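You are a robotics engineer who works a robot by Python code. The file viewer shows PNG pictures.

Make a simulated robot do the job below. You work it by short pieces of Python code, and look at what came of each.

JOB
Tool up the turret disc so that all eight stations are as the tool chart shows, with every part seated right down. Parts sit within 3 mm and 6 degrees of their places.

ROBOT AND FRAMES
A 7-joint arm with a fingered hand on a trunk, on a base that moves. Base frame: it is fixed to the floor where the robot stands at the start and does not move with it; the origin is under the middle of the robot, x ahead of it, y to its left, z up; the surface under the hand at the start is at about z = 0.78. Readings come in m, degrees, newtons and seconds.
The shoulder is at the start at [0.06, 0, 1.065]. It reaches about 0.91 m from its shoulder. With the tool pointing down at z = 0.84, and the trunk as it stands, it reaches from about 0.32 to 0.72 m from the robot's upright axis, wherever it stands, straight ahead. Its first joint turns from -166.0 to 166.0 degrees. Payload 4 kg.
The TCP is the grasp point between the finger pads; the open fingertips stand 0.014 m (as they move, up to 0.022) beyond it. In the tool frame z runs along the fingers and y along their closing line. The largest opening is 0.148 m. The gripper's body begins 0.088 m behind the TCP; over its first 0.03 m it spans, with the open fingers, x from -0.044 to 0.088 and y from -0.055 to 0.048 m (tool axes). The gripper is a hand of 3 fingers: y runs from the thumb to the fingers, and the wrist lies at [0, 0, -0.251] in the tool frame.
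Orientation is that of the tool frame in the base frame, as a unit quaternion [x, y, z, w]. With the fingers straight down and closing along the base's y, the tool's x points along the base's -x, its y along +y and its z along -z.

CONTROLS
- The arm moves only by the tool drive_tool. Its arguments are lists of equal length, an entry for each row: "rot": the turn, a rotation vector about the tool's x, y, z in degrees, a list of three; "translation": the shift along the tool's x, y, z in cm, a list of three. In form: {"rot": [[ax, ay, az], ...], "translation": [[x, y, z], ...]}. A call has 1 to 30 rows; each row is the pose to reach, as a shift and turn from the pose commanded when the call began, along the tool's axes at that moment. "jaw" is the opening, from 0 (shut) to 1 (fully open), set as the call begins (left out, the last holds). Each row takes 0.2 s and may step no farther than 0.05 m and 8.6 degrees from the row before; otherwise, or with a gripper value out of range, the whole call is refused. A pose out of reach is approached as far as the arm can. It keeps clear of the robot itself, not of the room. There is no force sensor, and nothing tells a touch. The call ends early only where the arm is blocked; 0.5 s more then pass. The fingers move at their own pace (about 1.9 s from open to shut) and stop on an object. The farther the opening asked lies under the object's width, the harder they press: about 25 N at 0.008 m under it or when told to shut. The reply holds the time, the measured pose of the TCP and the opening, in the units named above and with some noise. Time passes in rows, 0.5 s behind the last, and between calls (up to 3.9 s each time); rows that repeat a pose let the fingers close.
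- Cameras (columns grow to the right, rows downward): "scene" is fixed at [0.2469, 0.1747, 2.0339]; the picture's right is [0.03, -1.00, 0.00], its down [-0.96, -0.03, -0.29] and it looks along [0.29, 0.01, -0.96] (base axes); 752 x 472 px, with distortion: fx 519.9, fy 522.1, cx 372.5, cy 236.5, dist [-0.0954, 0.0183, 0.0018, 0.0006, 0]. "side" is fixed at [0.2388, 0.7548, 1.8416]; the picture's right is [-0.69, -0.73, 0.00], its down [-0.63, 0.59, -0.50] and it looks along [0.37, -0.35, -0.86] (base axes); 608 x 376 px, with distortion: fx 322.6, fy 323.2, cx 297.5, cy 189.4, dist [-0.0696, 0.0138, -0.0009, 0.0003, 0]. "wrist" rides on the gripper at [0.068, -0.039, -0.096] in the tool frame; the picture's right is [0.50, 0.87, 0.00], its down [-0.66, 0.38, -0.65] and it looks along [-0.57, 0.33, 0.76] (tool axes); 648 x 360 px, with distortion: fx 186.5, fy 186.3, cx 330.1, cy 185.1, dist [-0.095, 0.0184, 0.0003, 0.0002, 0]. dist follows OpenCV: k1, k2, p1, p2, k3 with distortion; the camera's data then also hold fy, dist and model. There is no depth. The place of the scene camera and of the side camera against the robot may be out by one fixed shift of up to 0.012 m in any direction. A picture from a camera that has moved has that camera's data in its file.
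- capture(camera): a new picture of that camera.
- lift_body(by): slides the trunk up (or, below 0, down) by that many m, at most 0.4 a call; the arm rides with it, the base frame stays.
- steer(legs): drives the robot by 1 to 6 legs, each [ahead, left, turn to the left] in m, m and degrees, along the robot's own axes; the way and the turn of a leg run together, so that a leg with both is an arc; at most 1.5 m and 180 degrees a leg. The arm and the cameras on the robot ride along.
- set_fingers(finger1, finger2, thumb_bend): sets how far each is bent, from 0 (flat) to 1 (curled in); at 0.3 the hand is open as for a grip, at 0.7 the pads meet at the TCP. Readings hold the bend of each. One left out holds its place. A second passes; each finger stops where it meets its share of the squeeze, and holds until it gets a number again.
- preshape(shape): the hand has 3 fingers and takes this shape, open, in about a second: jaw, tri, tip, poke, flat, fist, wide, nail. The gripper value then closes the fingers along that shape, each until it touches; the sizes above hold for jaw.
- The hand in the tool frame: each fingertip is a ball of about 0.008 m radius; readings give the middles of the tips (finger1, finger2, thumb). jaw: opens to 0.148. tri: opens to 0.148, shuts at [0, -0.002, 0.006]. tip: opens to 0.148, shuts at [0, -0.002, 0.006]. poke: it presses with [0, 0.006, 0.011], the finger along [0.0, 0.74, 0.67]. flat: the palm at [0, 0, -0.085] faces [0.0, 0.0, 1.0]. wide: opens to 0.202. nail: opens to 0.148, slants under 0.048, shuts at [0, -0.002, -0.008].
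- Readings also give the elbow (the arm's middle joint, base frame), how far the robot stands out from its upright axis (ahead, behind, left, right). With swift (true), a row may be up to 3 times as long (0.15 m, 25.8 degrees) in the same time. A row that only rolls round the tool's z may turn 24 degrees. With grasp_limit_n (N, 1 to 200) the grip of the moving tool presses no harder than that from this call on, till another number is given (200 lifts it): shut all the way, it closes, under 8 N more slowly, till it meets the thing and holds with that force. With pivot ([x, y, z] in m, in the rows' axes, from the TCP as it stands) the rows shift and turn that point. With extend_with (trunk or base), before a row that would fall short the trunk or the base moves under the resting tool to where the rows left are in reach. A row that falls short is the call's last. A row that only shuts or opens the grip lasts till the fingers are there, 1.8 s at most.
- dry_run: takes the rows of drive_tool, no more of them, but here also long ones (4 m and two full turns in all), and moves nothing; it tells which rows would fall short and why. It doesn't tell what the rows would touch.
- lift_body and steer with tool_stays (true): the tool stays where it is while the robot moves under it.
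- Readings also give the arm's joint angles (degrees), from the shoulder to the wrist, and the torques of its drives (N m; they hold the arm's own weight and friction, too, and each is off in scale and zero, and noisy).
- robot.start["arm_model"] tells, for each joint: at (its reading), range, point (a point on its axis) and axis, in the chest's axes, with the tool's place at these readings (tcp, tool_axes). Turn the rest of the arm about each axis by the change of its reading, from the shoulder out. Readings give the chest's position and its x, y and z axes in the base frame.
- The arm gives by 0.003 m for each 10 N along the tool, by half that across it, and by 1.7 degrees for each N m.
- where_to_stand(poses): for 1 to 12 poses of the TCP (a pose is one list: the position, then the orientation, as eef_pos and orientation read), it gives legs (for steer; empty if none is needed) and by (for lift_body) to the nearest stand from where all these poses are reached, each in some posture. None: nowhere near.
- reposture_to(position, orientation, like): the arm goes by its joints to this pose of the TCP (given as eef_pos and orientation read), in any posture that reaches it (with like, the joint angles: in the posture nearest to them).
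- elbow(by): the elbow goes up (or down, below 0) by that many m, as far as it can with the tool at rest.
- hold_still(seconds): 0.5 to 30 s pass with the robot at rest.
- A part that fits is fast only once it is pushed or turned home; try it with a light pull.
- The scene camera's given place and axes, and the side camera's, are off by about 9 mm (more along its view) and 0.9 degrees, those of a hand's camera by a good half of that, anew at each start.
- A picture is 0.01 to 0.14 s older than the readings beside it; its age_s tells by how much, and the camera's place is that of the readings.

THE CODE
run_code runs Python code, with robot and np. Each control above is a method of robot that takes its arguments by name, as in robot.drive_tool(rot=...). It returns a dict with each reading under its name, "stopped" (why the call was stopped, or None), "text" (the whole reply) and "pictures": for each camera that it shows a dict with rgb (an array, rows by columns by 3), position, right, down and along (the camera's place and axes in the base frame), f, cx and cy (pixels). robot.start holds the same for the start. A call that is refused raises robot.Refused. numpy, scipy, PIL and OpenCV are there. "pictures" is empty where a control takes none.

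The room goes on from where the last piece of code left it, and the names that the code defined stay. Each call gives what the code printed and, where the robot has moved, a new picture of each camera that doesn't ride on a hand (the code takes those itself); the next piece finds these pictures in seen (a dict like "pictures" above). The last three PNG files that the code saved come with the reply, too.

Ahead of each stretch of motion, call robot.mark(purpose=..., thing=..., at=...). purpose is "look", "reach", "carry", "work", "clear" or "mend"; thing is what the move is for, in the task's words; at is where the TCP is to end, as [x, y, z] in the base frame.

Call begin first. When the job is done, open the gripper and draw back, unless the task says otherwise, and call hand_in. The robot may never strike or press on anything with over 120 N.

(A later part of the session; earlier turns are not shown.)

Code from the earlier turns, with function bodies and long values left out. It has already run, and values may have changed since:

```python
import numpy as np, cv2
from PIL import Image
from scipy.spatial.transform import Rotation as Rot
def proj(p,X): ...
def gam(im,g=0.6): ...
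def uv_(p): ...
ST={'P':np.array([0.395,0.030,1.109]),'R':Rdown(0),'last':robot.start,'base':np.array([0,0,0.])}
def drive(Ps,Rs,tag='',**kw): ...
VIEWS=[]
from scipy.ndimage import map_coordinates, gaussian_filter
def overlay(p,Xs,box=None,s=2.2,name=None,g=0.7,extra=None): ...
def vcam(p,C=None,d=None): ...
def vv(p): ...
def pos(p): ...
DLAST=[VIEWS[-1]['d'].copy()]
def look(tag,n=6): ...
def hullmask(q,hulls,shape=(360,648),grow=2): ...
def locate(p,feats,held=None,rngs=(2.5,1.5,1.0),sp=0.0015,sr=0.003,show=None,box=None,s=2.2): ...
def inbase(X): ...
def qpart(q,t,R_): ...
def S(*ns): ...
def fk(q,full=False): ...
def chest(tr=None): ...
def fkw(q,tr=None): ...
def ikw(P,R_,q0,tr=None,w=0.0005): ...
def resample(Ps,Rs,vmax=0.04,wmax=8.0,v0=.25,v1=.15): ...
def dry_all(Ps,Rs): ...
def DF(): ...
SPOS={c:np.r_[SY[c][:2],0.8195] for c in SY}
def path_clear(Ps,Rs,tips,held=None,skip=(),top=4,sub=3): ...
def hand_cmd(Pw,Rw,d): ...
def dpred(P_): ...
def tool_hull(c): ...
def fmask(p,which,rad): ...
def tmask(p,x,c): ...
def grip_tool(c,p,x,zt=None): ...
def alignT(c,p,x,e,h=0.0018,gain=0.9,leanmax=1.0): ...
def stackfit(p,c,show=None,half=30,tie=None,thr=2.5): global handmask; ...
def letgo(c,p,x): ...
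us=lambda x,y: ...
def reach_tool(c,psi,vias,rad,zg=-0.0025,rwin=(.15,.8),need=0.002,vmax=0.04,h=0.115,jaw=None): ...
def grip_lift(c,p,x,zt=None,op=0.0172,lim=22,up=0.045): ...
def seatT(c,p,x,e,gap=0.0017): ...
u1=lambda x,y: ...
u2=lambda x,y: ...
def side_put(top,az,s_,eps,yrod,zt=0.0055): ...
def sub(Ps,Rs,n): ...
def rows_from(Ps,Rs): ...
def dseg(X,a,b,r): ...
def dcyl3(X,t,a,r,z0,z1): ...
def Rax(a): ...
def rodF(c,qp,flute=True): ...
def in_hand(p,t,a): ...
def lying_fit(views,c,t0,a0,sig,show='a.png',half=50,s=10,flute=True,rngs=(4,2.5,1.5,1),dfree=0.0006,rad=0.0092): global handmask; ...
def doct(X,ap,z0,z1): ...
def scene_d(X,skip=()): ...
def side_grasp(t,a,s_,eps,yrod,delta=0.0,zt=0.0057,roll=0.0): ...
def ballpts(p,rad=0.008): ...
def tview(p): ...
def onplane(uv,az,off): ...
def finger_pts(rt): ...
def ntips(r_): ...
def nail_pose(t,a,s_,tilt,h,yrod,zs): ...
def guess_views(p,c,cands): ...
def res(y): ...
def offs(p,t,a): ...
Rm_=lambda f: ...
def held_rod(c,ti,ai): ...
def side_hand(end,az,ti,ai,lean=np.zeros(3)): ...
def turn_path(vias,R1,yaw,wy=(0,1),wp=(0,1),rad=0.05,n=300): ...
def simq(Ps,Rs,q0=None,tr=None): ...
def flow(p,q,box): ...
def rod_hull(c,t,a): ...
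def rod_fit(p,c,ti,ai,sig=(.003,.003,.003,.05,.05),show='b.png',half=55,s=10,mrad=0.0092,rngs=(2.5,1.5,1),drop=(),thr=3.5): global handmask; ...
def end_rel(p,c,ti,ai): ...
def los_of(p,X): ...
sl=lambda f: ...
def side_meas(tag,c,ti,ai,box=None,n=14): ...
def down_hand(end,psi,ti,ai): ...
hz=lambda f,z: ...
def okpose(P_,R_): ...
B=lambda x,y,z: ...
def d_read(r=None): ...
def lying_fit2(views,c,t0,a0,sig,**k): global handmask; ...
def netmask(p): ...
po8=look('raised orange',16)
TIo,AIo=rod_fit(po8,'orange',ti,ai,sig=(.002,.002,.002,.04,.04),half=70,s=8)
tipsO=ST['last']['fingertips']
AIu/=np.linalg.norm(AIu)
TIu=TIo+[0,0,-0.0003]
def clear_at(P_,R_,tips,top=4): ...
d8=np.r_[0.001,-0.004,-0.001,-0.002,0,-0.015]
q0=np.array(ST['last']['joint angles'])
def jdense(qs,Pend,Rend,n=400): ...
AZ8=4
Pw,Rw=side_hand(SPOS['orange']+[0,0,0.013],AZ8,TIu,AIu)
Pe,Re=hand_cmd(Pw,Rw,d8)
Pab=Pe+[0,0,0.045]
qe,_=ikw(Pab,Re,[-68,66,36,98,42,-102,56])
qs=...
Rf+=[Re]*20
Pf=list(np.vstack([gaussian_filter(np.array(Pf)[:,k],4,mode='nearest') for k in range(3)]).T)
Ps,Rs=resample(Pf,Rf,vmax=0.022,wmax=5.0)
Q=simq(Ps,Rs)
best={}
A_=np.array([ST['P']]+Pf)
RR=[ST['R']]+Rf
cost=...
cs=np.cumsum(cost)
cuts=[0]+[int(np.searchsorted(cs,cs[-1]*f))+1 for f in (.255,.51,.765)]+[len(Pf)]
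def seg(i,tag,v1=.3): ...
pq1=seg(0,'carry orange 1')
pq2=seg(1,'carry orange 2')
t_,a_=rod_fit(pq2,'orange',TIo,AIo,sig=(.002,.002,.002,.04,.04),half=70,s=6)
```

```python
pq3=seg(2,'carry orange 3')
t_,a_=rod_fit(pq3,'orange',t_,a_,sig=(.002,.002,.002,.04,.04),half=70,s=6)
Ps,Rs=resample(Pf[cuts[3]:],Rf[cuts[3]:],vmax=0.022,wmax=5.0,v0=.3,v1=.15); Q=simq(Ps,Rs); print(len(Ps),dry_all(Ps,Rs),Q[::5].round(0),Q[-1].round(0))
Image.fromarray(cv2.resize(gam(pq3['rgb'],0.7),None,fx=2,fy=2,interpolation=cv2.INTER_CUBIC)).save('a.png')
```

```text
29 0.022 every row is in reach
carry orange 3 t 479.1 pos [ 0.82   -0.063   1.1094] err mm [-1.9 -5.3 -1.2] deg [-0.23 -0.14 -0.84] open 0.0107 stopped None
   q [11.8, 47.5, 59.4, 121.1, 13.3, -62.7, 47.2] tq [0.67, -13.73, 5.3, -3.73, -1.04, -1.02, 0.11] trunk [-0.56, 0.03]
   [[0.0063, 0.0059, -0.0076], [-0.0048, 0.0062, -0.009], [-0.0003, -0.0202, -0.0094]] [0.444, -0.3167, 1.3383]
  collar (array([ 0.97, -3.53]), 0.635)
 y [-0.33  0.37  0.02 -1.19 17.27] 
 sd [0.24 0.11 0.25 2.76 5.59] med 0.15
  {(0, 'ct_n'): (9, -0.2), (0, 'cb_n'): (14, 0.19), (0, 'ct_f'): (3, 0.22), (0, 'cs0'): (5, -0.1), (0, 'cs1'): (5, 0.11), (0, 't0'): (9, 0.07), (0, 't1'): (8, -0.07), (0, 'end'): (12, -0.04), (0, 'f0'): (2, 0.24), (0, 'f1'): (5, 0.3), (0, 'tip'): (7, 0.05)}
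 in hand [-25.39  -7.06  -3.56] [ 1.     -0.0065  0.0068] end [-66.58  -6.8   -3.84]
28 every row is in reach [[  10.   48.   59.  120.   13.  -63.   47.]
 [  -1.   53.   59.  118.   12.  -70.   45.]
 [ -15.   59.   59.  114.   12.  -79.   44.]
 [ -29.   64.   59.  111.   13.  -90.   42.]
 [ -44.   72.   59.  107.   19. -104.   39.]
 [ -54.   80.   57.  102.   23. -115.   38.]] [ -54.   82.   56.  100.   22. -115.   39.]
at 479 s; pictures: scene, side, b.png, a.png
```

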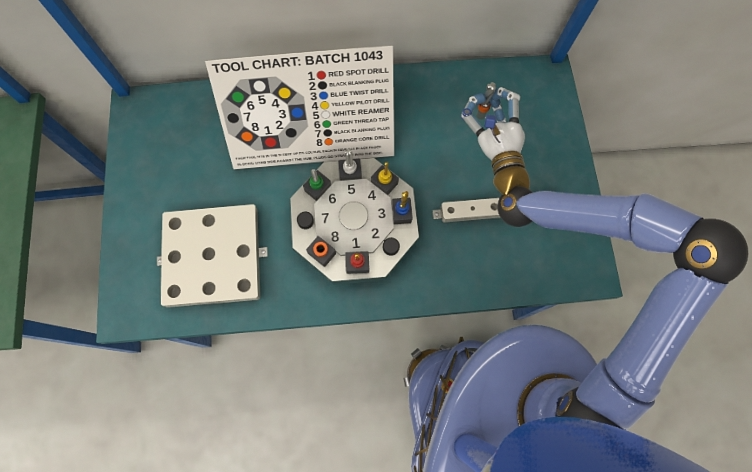

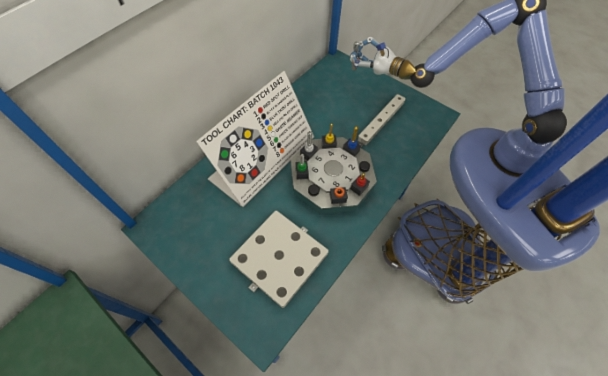

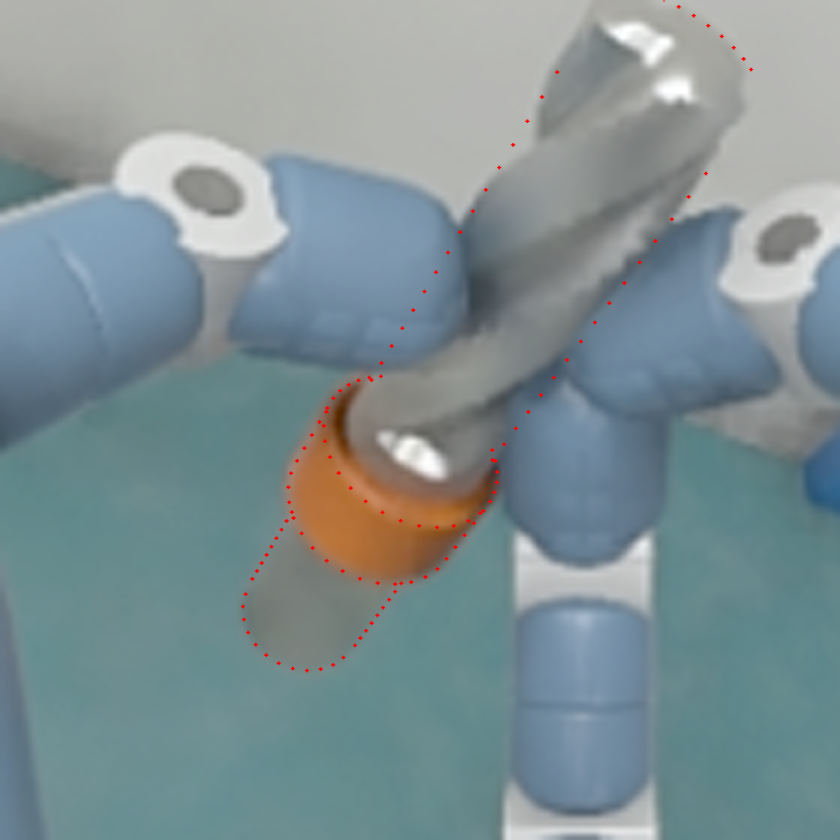

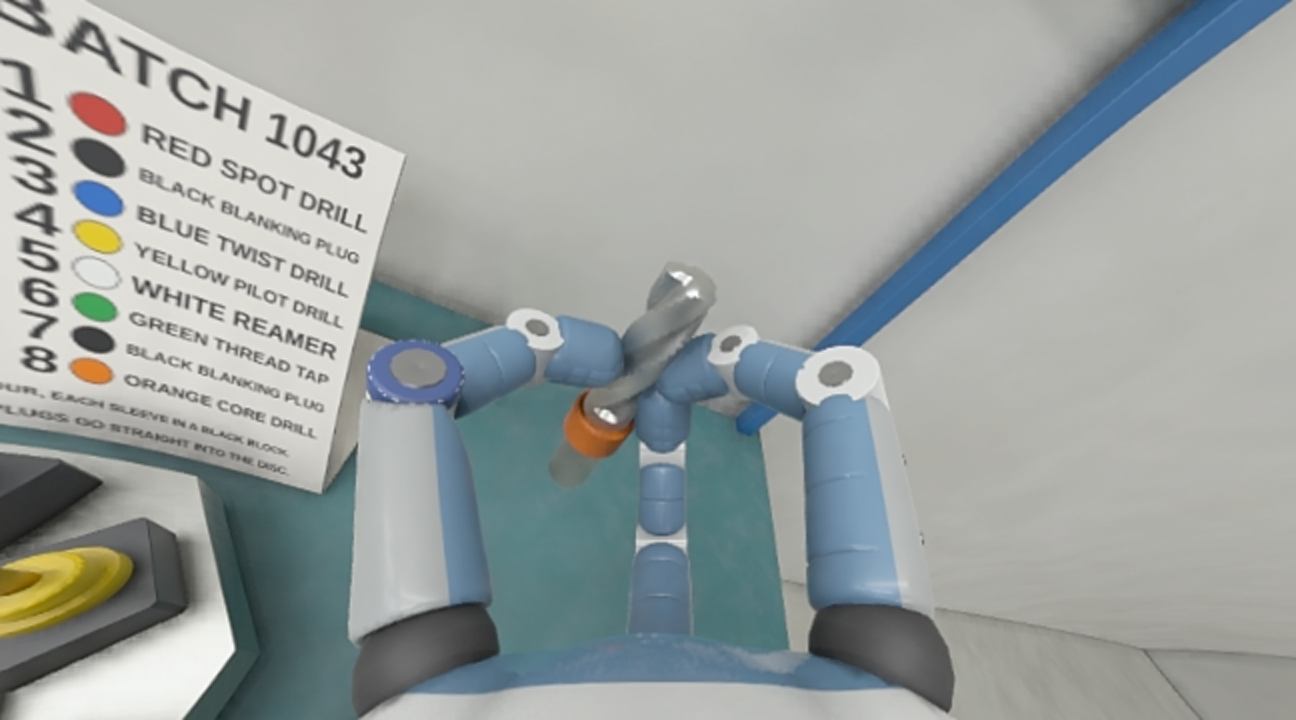

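```python
print(np.round(Pf[-1],4), np.round(Pf[273],4), np.round(ST['P'],4))
robot.mark(purpose='carry',thing='orange core drill',at=[float(x) for x in Pf[-1]])
p=seg(3,'over 8t side',v1=.15)
print(np.round(d_read()*1000,2), np.round(d8*1000,2))
print(ST['last']['joints'] if 'joints' in ST['last'] else ST['last'].keys())
Image.fromarray(gam(p['rgb'],.6) if True else p['rgb']).resize((1296,720)).save('a.png')
```

```text
[0.5473 0.2808 0.9694] [ 0.821  -0.0515  1.1106] [ 0.8219 -0.0577  1.1106]
28 0.022 every row is in reach
over 8t side t 485.2 pos [0.5475 0.278  0.9686] err mm [ 0.2 -2.8 -0.8] deg [-0.21 -0.05 -1.03] open 0.0107 stopped None
   q [-60.8, 73.7, 46.0, 100.1, 35.3, -110.0, 48.9] tq [0.72, -19.06, 4.92, -2.02, -0.92, -1.08, 0.04] trunk [-0.56, 0.03]
   [[0.0063, 0.0059, -0.0076], [-0.0048, 0.0062, -0.009], [-0.0003, -0.0202, -0.0094]] [0.4286, 0.029, 1.1964]
  collar (array([ 2.05, -2.34]), 0.574)
[  0.24  -2.75  -0.77  -3.62  -0.8  -18.05] [  1.  -4.  -1.  -2.   0. -15.]
dict_keys(['stopped', 'text', 'time', 'eef_pos', 'orientation', 'opening', 'shape', 'bend', 'fingertips', 'joint angles', 'joint torques', 'elbow', "joints allow a turn about the tool's z of", 'trunk travel left (down, up)', 'robot x, y, heading', 'stands out', 'chest position', 'chest axes', 'pictures'])
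at 485 s; pictures: scene, side, a.png
```

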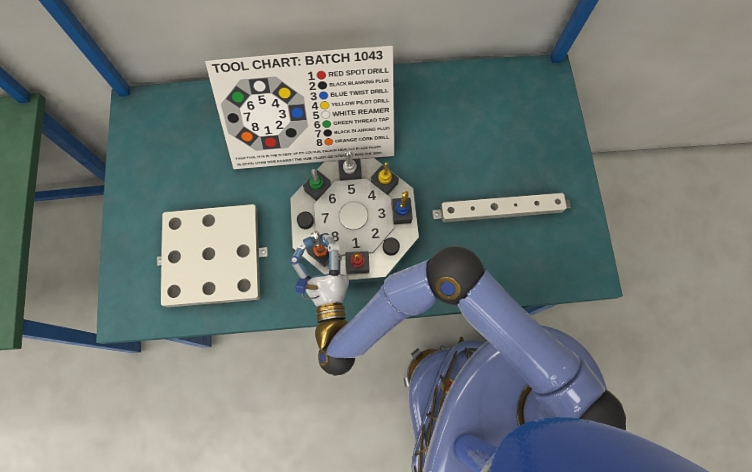

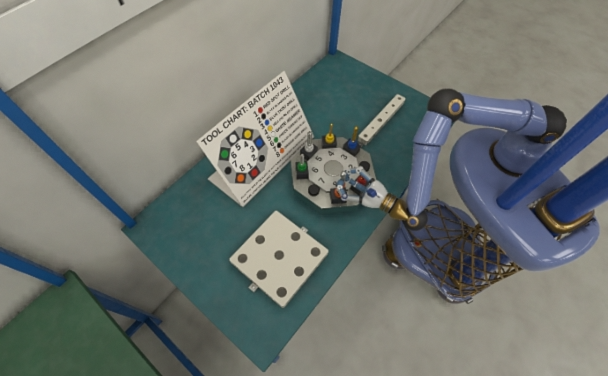

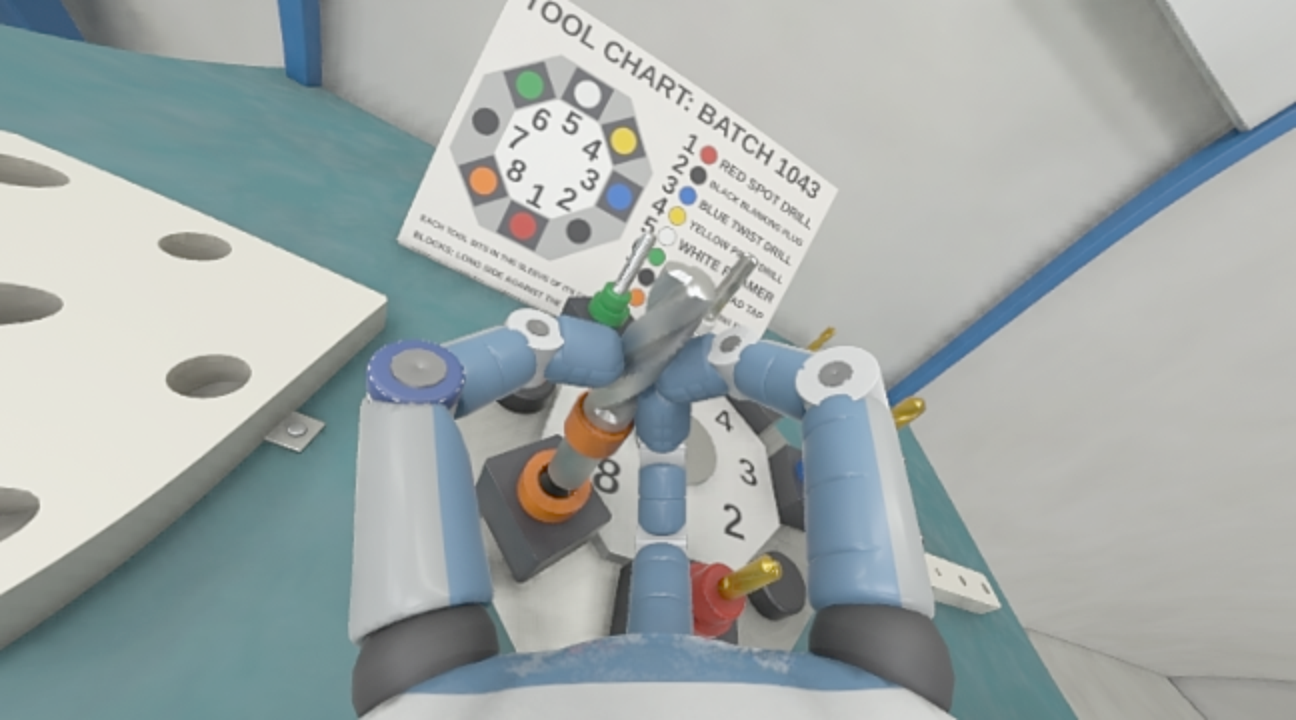

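```python
c='orange'
FT=DF()+['t%d'%i for i in range(1,9)]
print(FT)
p=look('over 8t m',16)
DLAST[0]=d_read(); p['d']=d_read()
ti,ai=t_.copy(),a_.copy()
Ph,Rh=pos(p)
hm=hullmask(vcam(p),[Ph+Rh.apply(ti+Rax(ai).apply(h)) for h in tool_hull(c)],grow=3)
locate(p,FT,held=hm,rngs=(4,2.5,1.5,1),sp=.004,sr=.006,show='a.png')
ti,ai=rod_fit(p,c,ti,ai)
e,sh=end_rel(p,c,ti,ai); print(sh)
```

```text
['oct', 'hub', 'k6r', 'k4r', 'k5r', 'k3r', 'k8r', 'k1r', 'k8', 't1', 't2', 't3', 't4', 't5', 't6', 't7', 't8']
 hand off mm [ 0.08 -3.78 -0.61] deg [-0.27 -0.05 -1.17] n 198 med 0.11 sd [0.22 0.14 0.21] [0.04 0.07 0.02]
 y [ 0.06 -0.11 -0.37 -0.54 20.7 ] 
 sd [0.25 0.11 0.28 2.81 6.14] med 0.21
  {(0, 'ct_n'): (11, -0.22), (0, 'cb_n'): (13, 0.33), (0, 'ct_f'): (4, 0.03), (0, 'cs0'): (5, -0.18), (0, 'cs1'): (5, 0.14), (0, 't0'): (9, 0.12), (0, 't1'): (9, 0.21), (0, 'end'): (10, -0.08), (0, 'f0'): (3, -0.25), (0, 'f1'): (6, 0.27), (0, 'tip'): (7, 0.24)}
 in hand [-25.32  -7.18  -3.93] [ 0.9996 -0.007   0.0275] end [-66.51  -6.89  -5.06]
 local sleeve shift [-0.03 -0.24] {'bore': (20, -0.06), 'near': (21, -0.16), 'bot': (22, 0.2)}
 end-bore [-2.37 -0.91 12.8 ] toward cam 2.20 side 1.27 lean deg [2.1  0.97] los [ 0.562 -0.096 -0.822]
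[-0.     -0.0002  0.    ]
at 485 s; pictures: a.png, b.png
```

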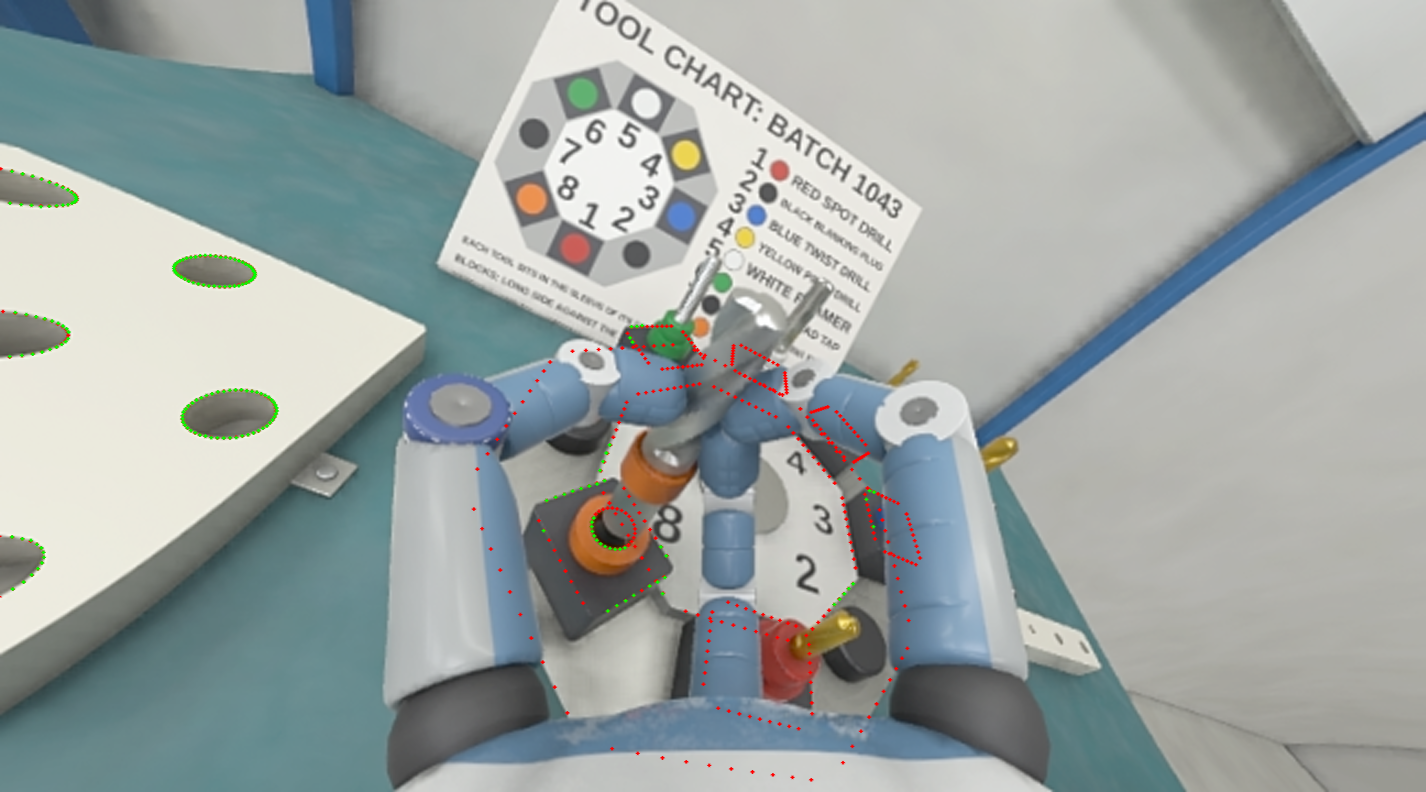

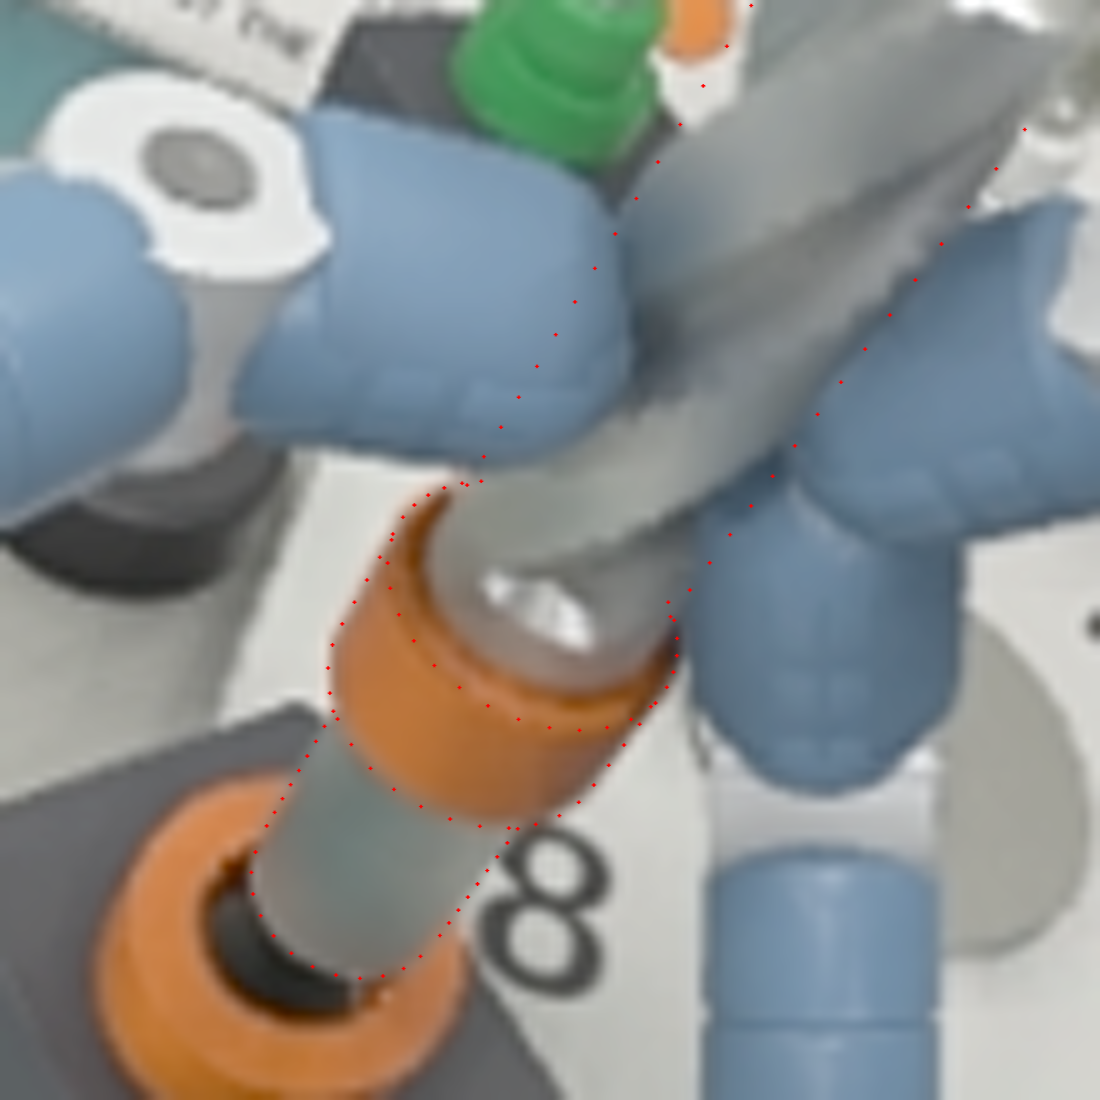

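```python
mouth=SPOS[c]+sh
los=los_of(p,mouth)
Pw,Rw=side_hand(mouth-0.0045*los,AZ8,ti,ai)
Pc,Rc=hand_cmd(Pw,Rw,p['d'])
print(np.round((Pc-ST['P'])*1000,2),np.round(np.degrees((Rc*ST['R'].inv()).as_rotvec()),2))
from scipy.spatial.transform import Slerp
def lin(Pc,Rc,n):
    P0,R0=ST['P'].copy(),ST['R']; rv=(Rc*R0.inv()).as_rotvec()
    f=[(1-np.cos(np.pi*(i+1)/n))/2 for i in range(n)]
    return [P0+x*(Pc-P0) for x in f],[Rot.from_rotvec(x*rv)*R0 for x in f]
Ps,Rs=lin(Pc,Rc,4)
print(dry_all(Ps,Rs)[:100])
print(clear_at(Pw,Rw,np.array(ST['last']['fingertips'])))
```

```text
[-2.46  0.19 -8.92] [ 1.02 -2.08  0.3 ]
every row is in reach
[('tred', 23.2), ('sred', 25.9), ('B1', 26.9), ('sorange', 27.8)]
at 485 s; pictures: scene, side
```

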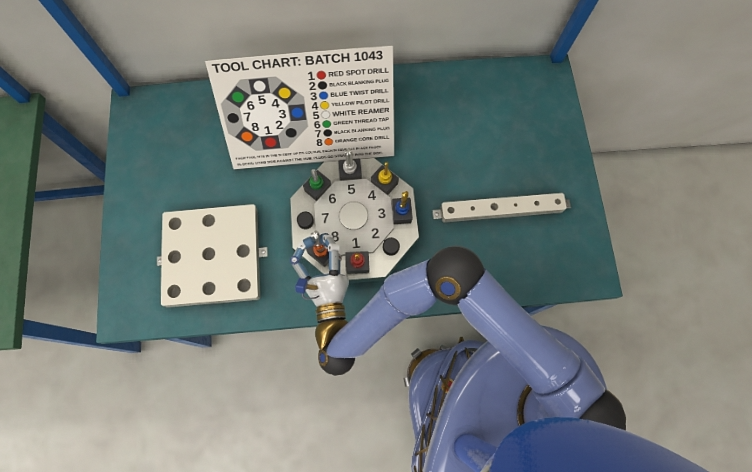

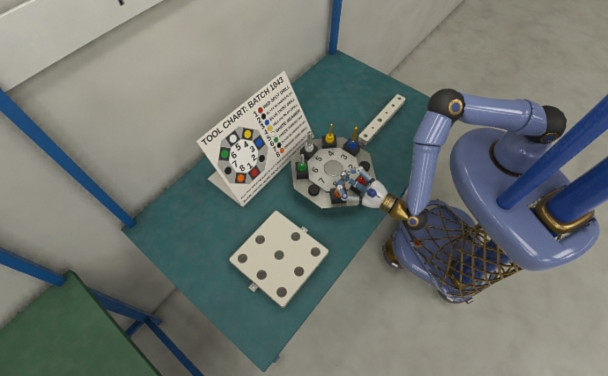

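```python
robot.mark(purpose='carry',thing='orange core drill',at=[float(x) for x in Pw-np.array([0,0,.016])])
r=drive(Ps,Rs,'8t mouth'); print(r['fingertips'])
p,t2,a2,e,sh=side_meas('8t mouth',c,ti,ai)
```

```text
8t mouth t 486.3 pos [0.5476 0.2783 0.9599] err mm [ 2.8 -2.6 -0.5] deg [-0.11  0.12 -0.77] open 0.0107 stopped None
   q [-65.9, 72.1, 38.4, 99.1, 39.1, -108.0, 55.5] tq [0.64, -19.32, 4.0, -2.28, -0.83, -1.2, 0.11] trunk [-0.56, 0.03]
[[0.0063, 0.0059, -0.0076], [-0.0048, 0.0062, -0.009], [-0.0003, -0.0202, -0.0094]]
 hand off mm [ 1.16 -3.6  -0.88] deg [-0.12  0.03 -0.9 ] n 182 med 0.09 sd [0.3  0.18 0.26] [0.05 0.09 0.03]
 y [-0.72  0.29  0.7  20.47 54.58] 
 sd [0.25 0.13 0.32 3.41 8.11] med 0.27
  {(0, 'ct_n'): (3, -0.39), (0, 'cb_n'): (14, 0.29), (0, 'ct_f'): (4, -0.24), (0, 'cs0'): (5, -0.23), (0, 'cs1'): (5, 0.21), (0, 't0'): (10, -0.05), (0, 't1'): (9, -0.08), (0, 'end'): (12, -0.11), (0, 'f0'): (3, 0.11), (0, 'f1'): (5, -0.16), (0, 'tip'): (5, 0.13)}
 in hand [-26.05  -6.89  -3.22] [0.9966 0.0134 0.0819] end [-67.11  -7.44  -6.6 ]
 local sleeve shift [ 0.14 -0.27] {'near': (16, -0.19), 'bot': (22, 0.05)}
 end-bore [-3.23  1.    2.9 ] toward cam 3.33 side -0.58 lean deg [ 3.36 -0.69] los [ 0.584 -0.073 -0.809]
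 across the line of sight mm [-0.7   0.68 -0.57] along -4.31
at 486 s; pictures: scene, side, b.png, a.png
```

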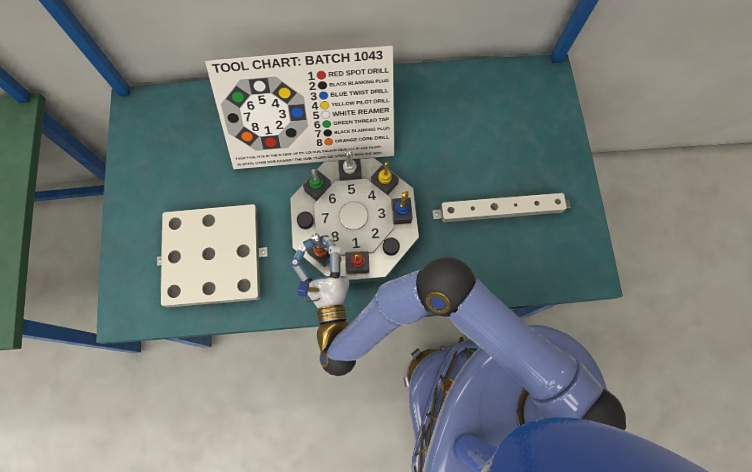

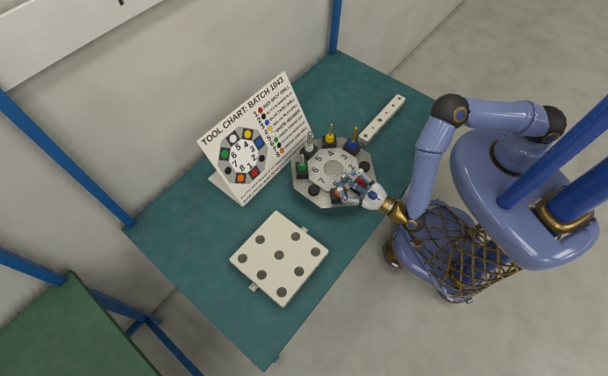

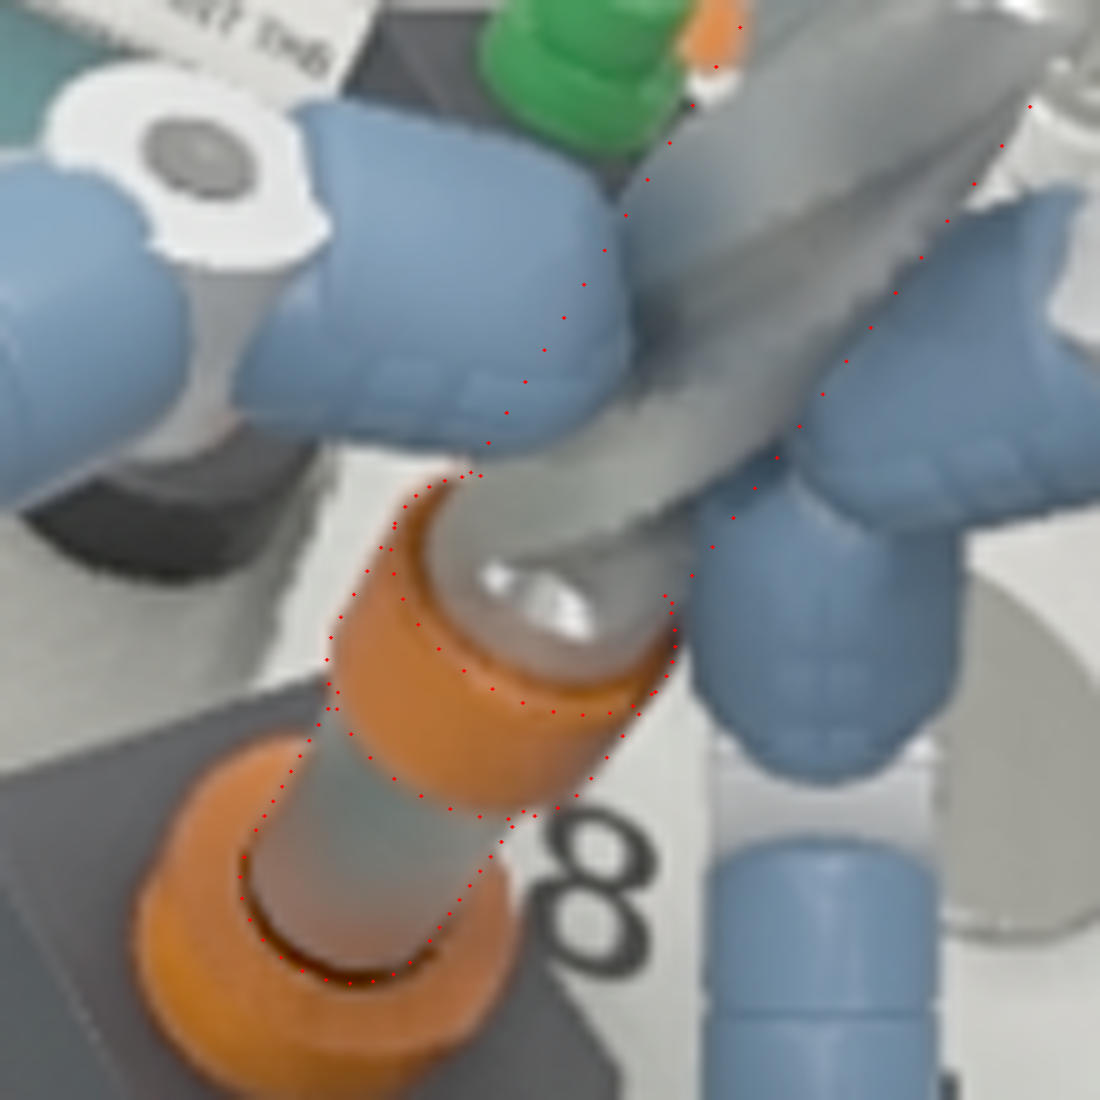

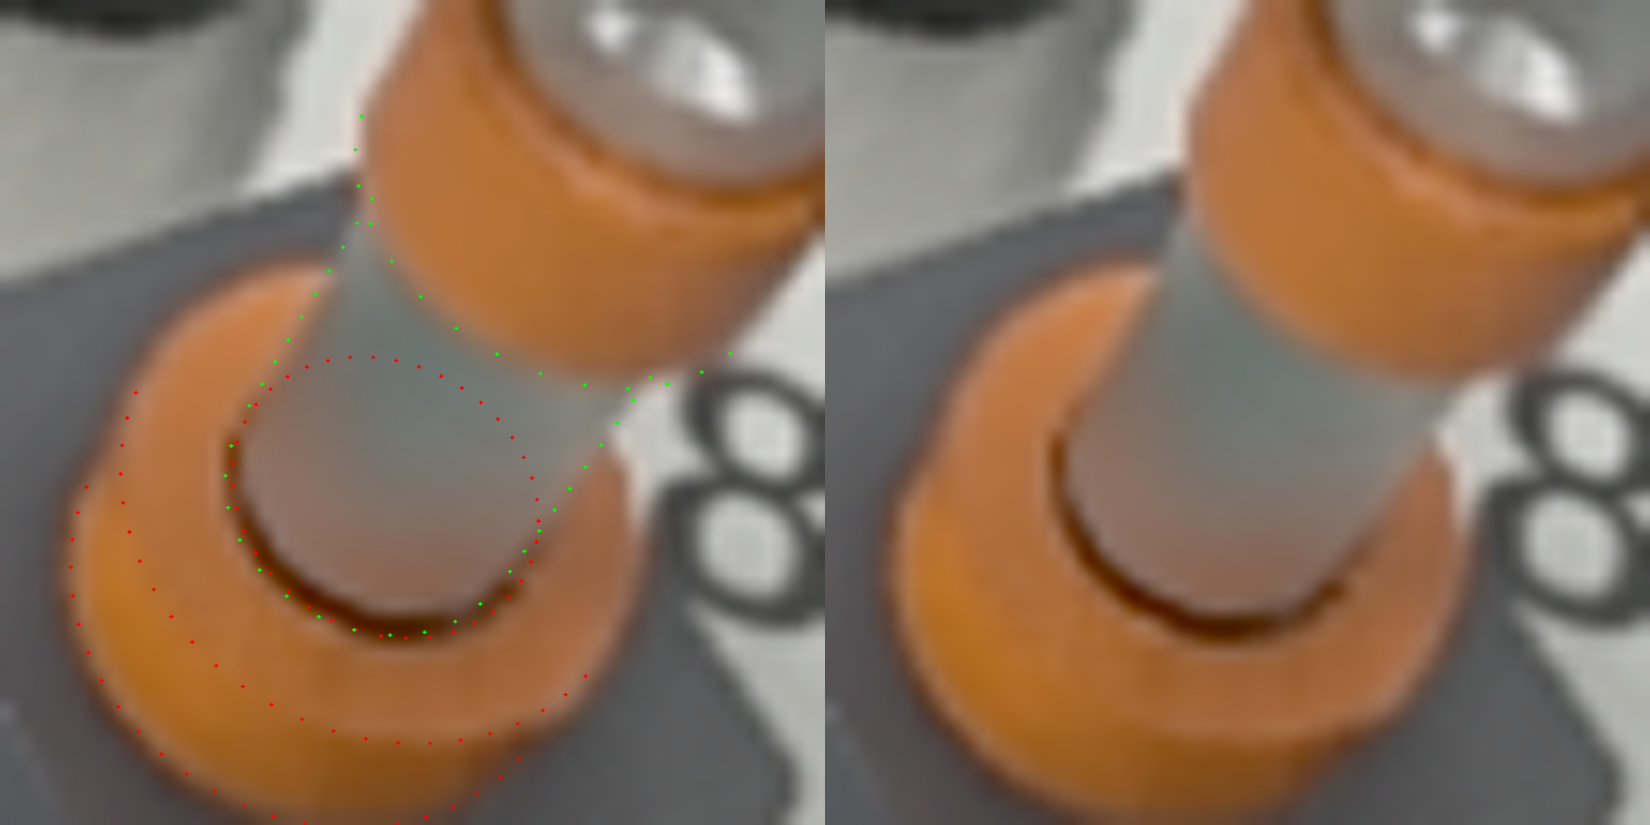

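```python
p_prev=VIEWS['over 8t m'] if isinstance(VIEWS,dict) and 'over 8t m' in VIEWS else None
print(type(VIEWS), p_prev is not None)
if p_prev is not None: print(flow(p_prev,p,(287,198,312,218)), flow(p_prev,p,(320,135,345,160)))
e,sh=end_rel(p,c,ti,ai); los=los_of(p,SPOS[c]); print('across',np.round((e-(e@los)*los)*1000,2),'along',e@los*1000, sh)
Ph,Rh=pos(p); q=vv(p); R_=Rh*Rax(ai); tw=Ph+Rh.apply(ti)
Xs=[tw+R_.apply(f[0][f[3]]) for k,f in rodF(c,qpart(vcam(p),tw,R_),True).items() if k in('t0','t1','end','cb_n')]
c0=proj(q,SPOS[c])[0]; box=(int(c0[0])-22,int(c0[1])-22,int(c0[0])+22,int(c0[1])+22)
A=overlay(q,p['sF'],box=box,s=18,g=.6,extra=proj(q,np.vstack(Xs))); B=overlay(q,[],box=box,s=18,g=.6); Image.fromarray(np.hstack([A,B])).save('a.png')
```

```text
<class 'list'> False
 local sleeve shift [ 0.14 -0.27] {'near': (16, -0.19), 'bot': (22, 0.05)}
 end-bore [-1.63  0.75  3.53] toward cam 1.71 side -0.54 lean deg [ 0.07 -0.15] los [ 0.591 -0.074 -0.803]
across [0.64 0.46 0.42] along -3.860482395497219 [ 0.0001 -0.0003  0.    ]
at 486 s; pictures: a.png
```

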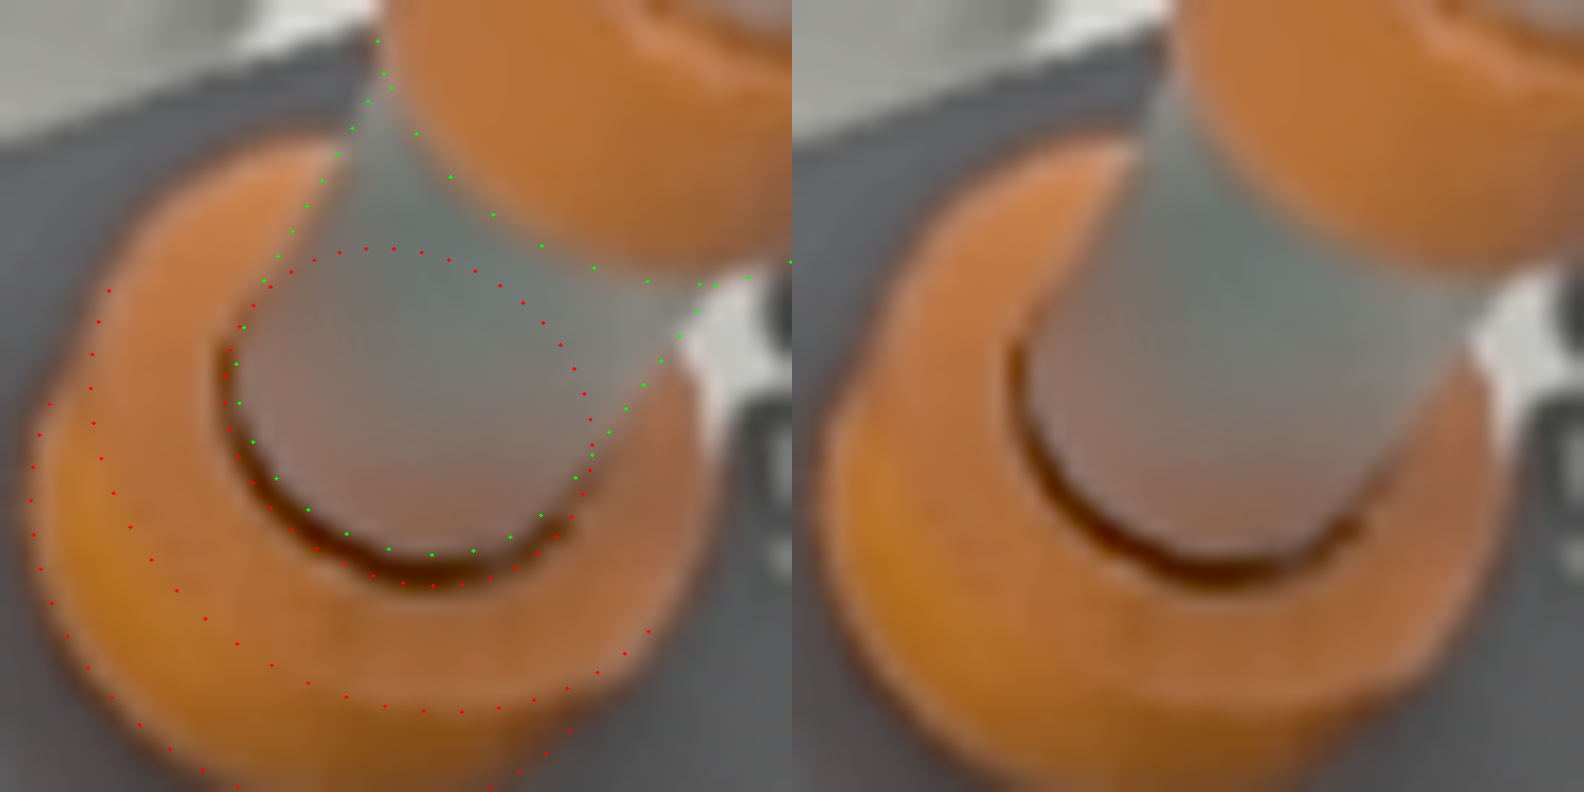

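```python
p_m=p
e0=e.copy(); e0[1]-=0.00025     # the crescent is symmetric: take half of the model's side error
P0,R0=ST['P'].copy(),ST['R']
way=[-0.0030*los,-0.0015*los,0*los,0.0011*los,np.r_[0.0008*los[:2],-0.0022],np.r_[0.0005*los[:2],-0.0036]]
Ps=[P0+(w-e0) for w in way]; Rs=[R0]*len(Ps)
print(np.round((np.array(Ps)-P0)*1000,2))
r=drive(Ps,Rs,'8t enter'); print(r['fingertips'])
def meas8(tag,ti,ai,n=14):
    p=look(tag,n); Ph,Rh=pos(p)
    hm=hullmask(vcam(p),[Ph+Rh.apply(ti+Rax(ai).apply(h)) for h in tool_hull(c)],grow=2)
    locate(p,FT,held=hm,rngs=(2.5,1.5,1),sp=0.002,sr=0.004)
    print(' collar flow',flow(p_m,p,(287,198,312,218)),' tip flow',flow(p_m,p,(325,135,352,160)))
    e,sh=end_rel(p,c,ti,ai)
    Ph,Rh=pos(p); q=vv(p); R_=Rh*Rax(ai); tw=Ph+Rh.apply(ti)
    Xs=[tw+R_.apply(f[0][f[3]]) for k,f in rodF(c,qpart(vcam(p),tw,R_),True).items() if k in('t0','t1','end','cb_n')]
    c0=proj(q,SPOS[c])[0]; box=(int(c0[0])-25,int(c0[1])-32,int(c0[0])+30,int(c0[1])+23)
    A=overlay(q,p['sF'],box=box,s=15,g=.6,extra=proj(q,np.vstack(Xs))); B=overlay(q,[],box=box,s=15,g=.6); Image.fromarray(np.hstack([A,B])).save('a.png')
    return p,e,sh
p,e,sh=meas8('8t enter',ti,ai)
```

```text
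[[-0.13 -0.28 -1.12]
 [ 0.75 -0.39 -2.32]
 [ 1.63 -0.5  -3.53]
 [ 2.27 -0.59 -4.42]
 [ 2.1  -0.56 -5.73]
 [ 1.92 -0.54 -7.13]]
8t enter t 487.8 pos [0.5487 0.2785 0.9533] err mm [ 2.  -1.9 -0. ] deg [-0.05  0.29 -0.69] open 0.0107 stopped None
   q [-70.7, 69.9, 31.9, 98.4, 44.5, -104.2, 60.0] tq [0.32, -18.81, 2.84, -3.02, -0.86, -1.34, 0.09] trunk [-0.56, 0.03]
[[0.0063, 0.0059, -0.0076], [-0.0048, 0.0062, -0.009], [-0.0003, -0.0202, -0.0094]]
 hand off mm [ 0.23 -2.61  0.37] deg [-0.13  0.25 -0.88] n 173 med 0.10 sd [0.27 0.17 0.24] [0.05 0.09 0.03]
 collar flow (array([0.15, 0.03]), 0.982)  tip flow (array([-0.08,  0.16]), 0.933)
 local sleeve shift [0.12 0.11] {'near': (17, -0.1), 'bot': (24, 0.01)}
 end-bore [-0.87  0.81 -2.34] toward cam 0.97 side -0.68 lean deg [ 0.3  -0.14] los [ 0.588 -0.074 -0.805]
at 488 s; pictures: scene, side, a.png
```

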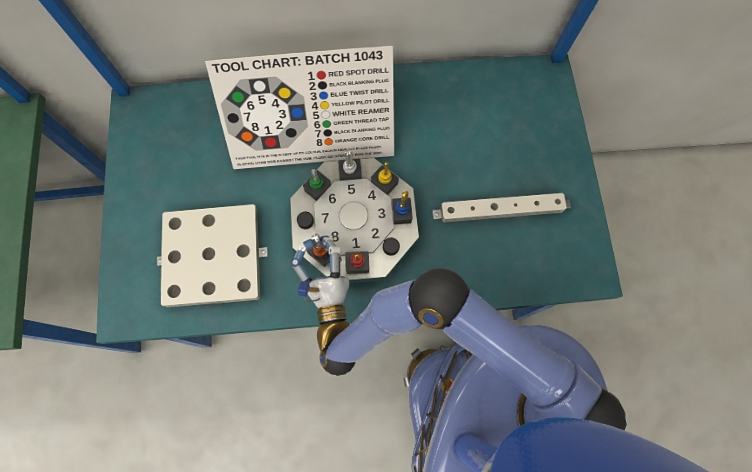

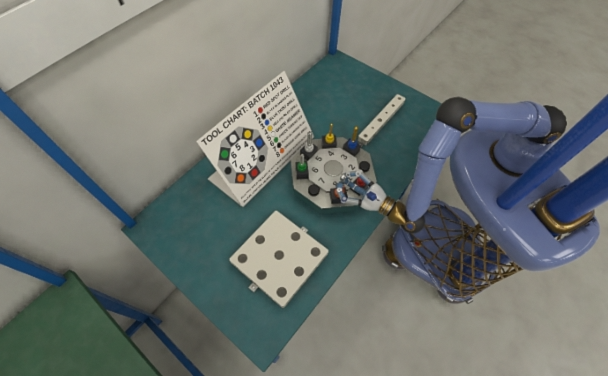

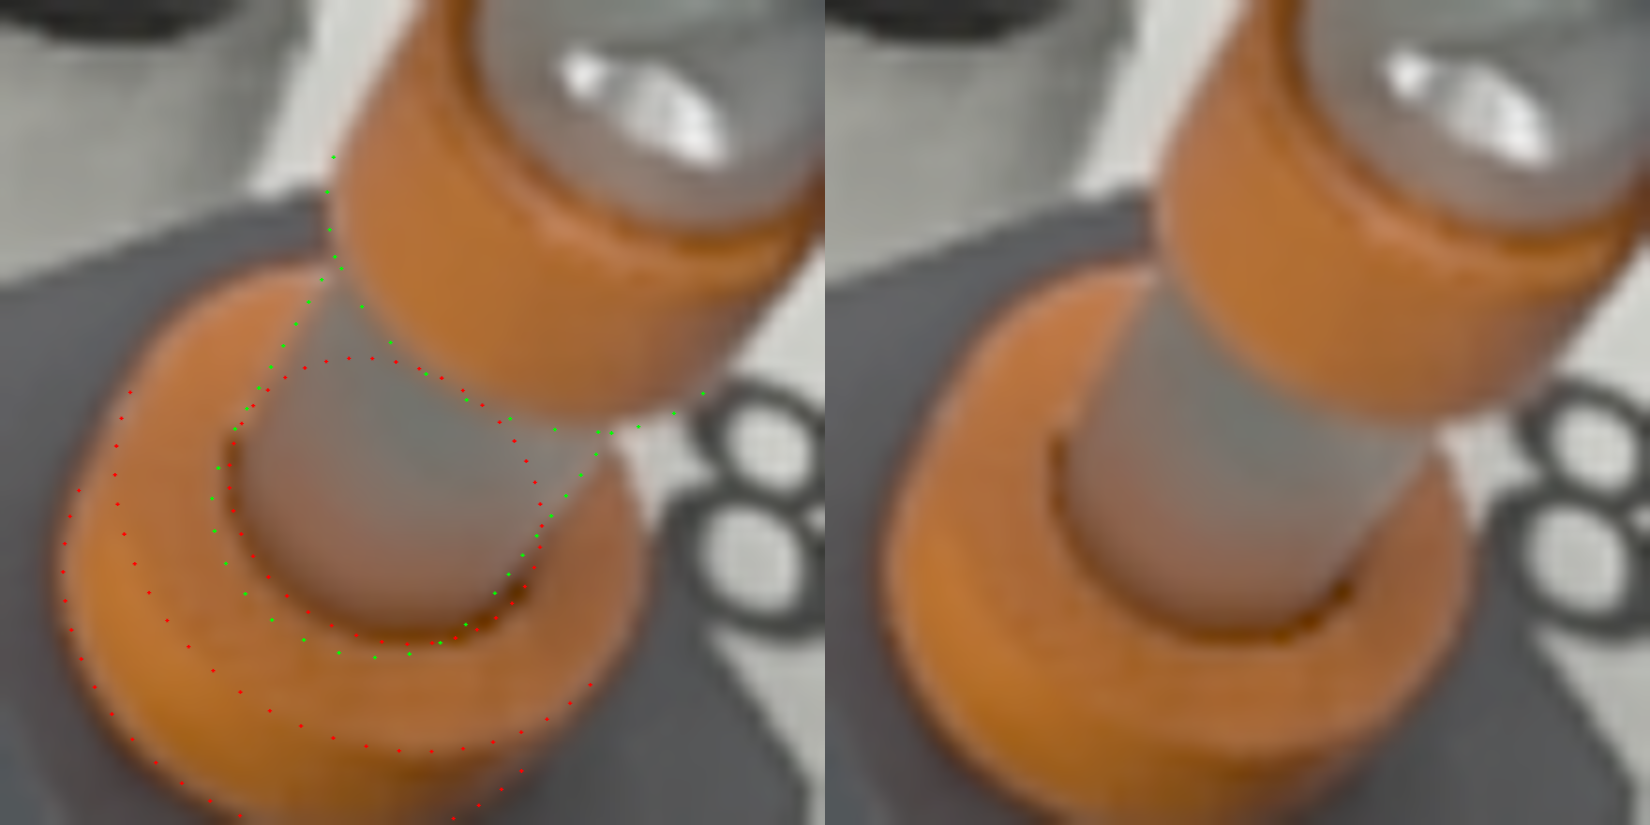

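```python
Ph,Rh=pos(p)
tips0=np.array(ST['last']['fingertips'])
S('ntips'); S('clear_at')
for eng in (10,12,14,16,18,20):
    dz=-(eng/1000+e[2]); Pq=Ph+np.array([0,0,dz])
    print(eng,'closed',clear_at(Pq,Rh,tips0)[:2],'| r22',clear_at(Pq,Rh,ntips(22))[:2],'| r24',clear_at(Pq,Rh,ntips(24))[:2],'| r27',clear_at(Pq,Rh,ntips(27))[:2])
print(ntips(22),ntips(24),ntips(27))
```

```text
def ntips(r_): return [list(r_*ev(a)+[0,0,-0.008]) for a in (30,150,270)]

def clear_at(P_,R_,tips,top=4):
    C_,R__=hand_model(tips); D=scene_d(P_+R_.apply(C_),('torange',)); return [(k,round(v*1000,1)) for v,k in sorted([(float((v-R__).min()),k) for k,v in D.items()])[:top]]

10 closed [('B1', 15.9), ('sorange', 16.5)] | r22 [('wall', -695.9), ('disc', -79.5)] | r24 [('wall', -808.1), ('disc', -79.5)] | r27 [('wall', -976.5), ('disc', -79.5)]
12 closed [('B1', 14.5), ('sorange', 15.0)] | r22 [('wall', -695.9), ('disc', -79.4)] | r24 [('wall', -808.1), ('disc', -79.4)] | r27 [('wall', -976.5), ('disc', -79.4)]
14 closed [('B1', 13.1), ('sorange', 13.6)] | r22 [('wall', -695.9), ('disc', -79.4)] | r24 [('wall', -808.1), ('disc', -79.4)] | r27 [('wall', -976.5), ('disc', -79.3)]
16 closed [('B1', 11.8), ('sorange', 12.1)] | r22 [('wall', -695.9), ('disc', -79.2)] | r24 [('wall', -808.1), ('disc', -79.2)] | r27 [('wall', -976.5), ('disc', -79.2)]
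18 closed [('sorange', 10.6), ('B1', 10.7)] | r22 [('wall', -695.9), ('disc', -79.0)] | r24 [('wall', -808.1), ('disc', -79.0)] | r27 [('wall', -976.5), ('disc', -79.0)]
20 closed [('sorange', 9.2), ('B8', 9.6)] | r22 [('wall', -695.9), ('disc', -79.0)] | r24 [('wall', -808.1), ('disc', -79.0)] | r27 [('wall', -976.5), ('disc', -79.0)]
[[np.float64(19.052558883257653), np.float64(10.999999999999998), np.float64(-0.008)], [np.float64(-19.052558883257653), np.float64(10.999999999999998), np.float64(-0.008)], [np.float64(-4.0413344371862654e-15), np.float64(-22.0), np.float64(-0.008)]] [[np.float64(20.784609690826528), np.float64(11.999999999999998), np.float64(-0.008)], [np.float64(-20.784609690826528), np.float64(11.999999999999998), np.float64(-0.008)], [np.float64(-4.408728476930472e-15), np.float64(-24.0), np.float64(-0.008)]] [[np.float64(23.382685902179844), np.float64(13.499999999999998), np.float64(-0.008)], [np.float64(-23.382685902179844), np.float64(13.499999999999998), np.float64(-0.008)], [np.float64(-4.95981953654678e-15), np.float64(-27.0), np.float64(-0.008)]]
at 488 s; pictures: none, as the robot has not moved
```

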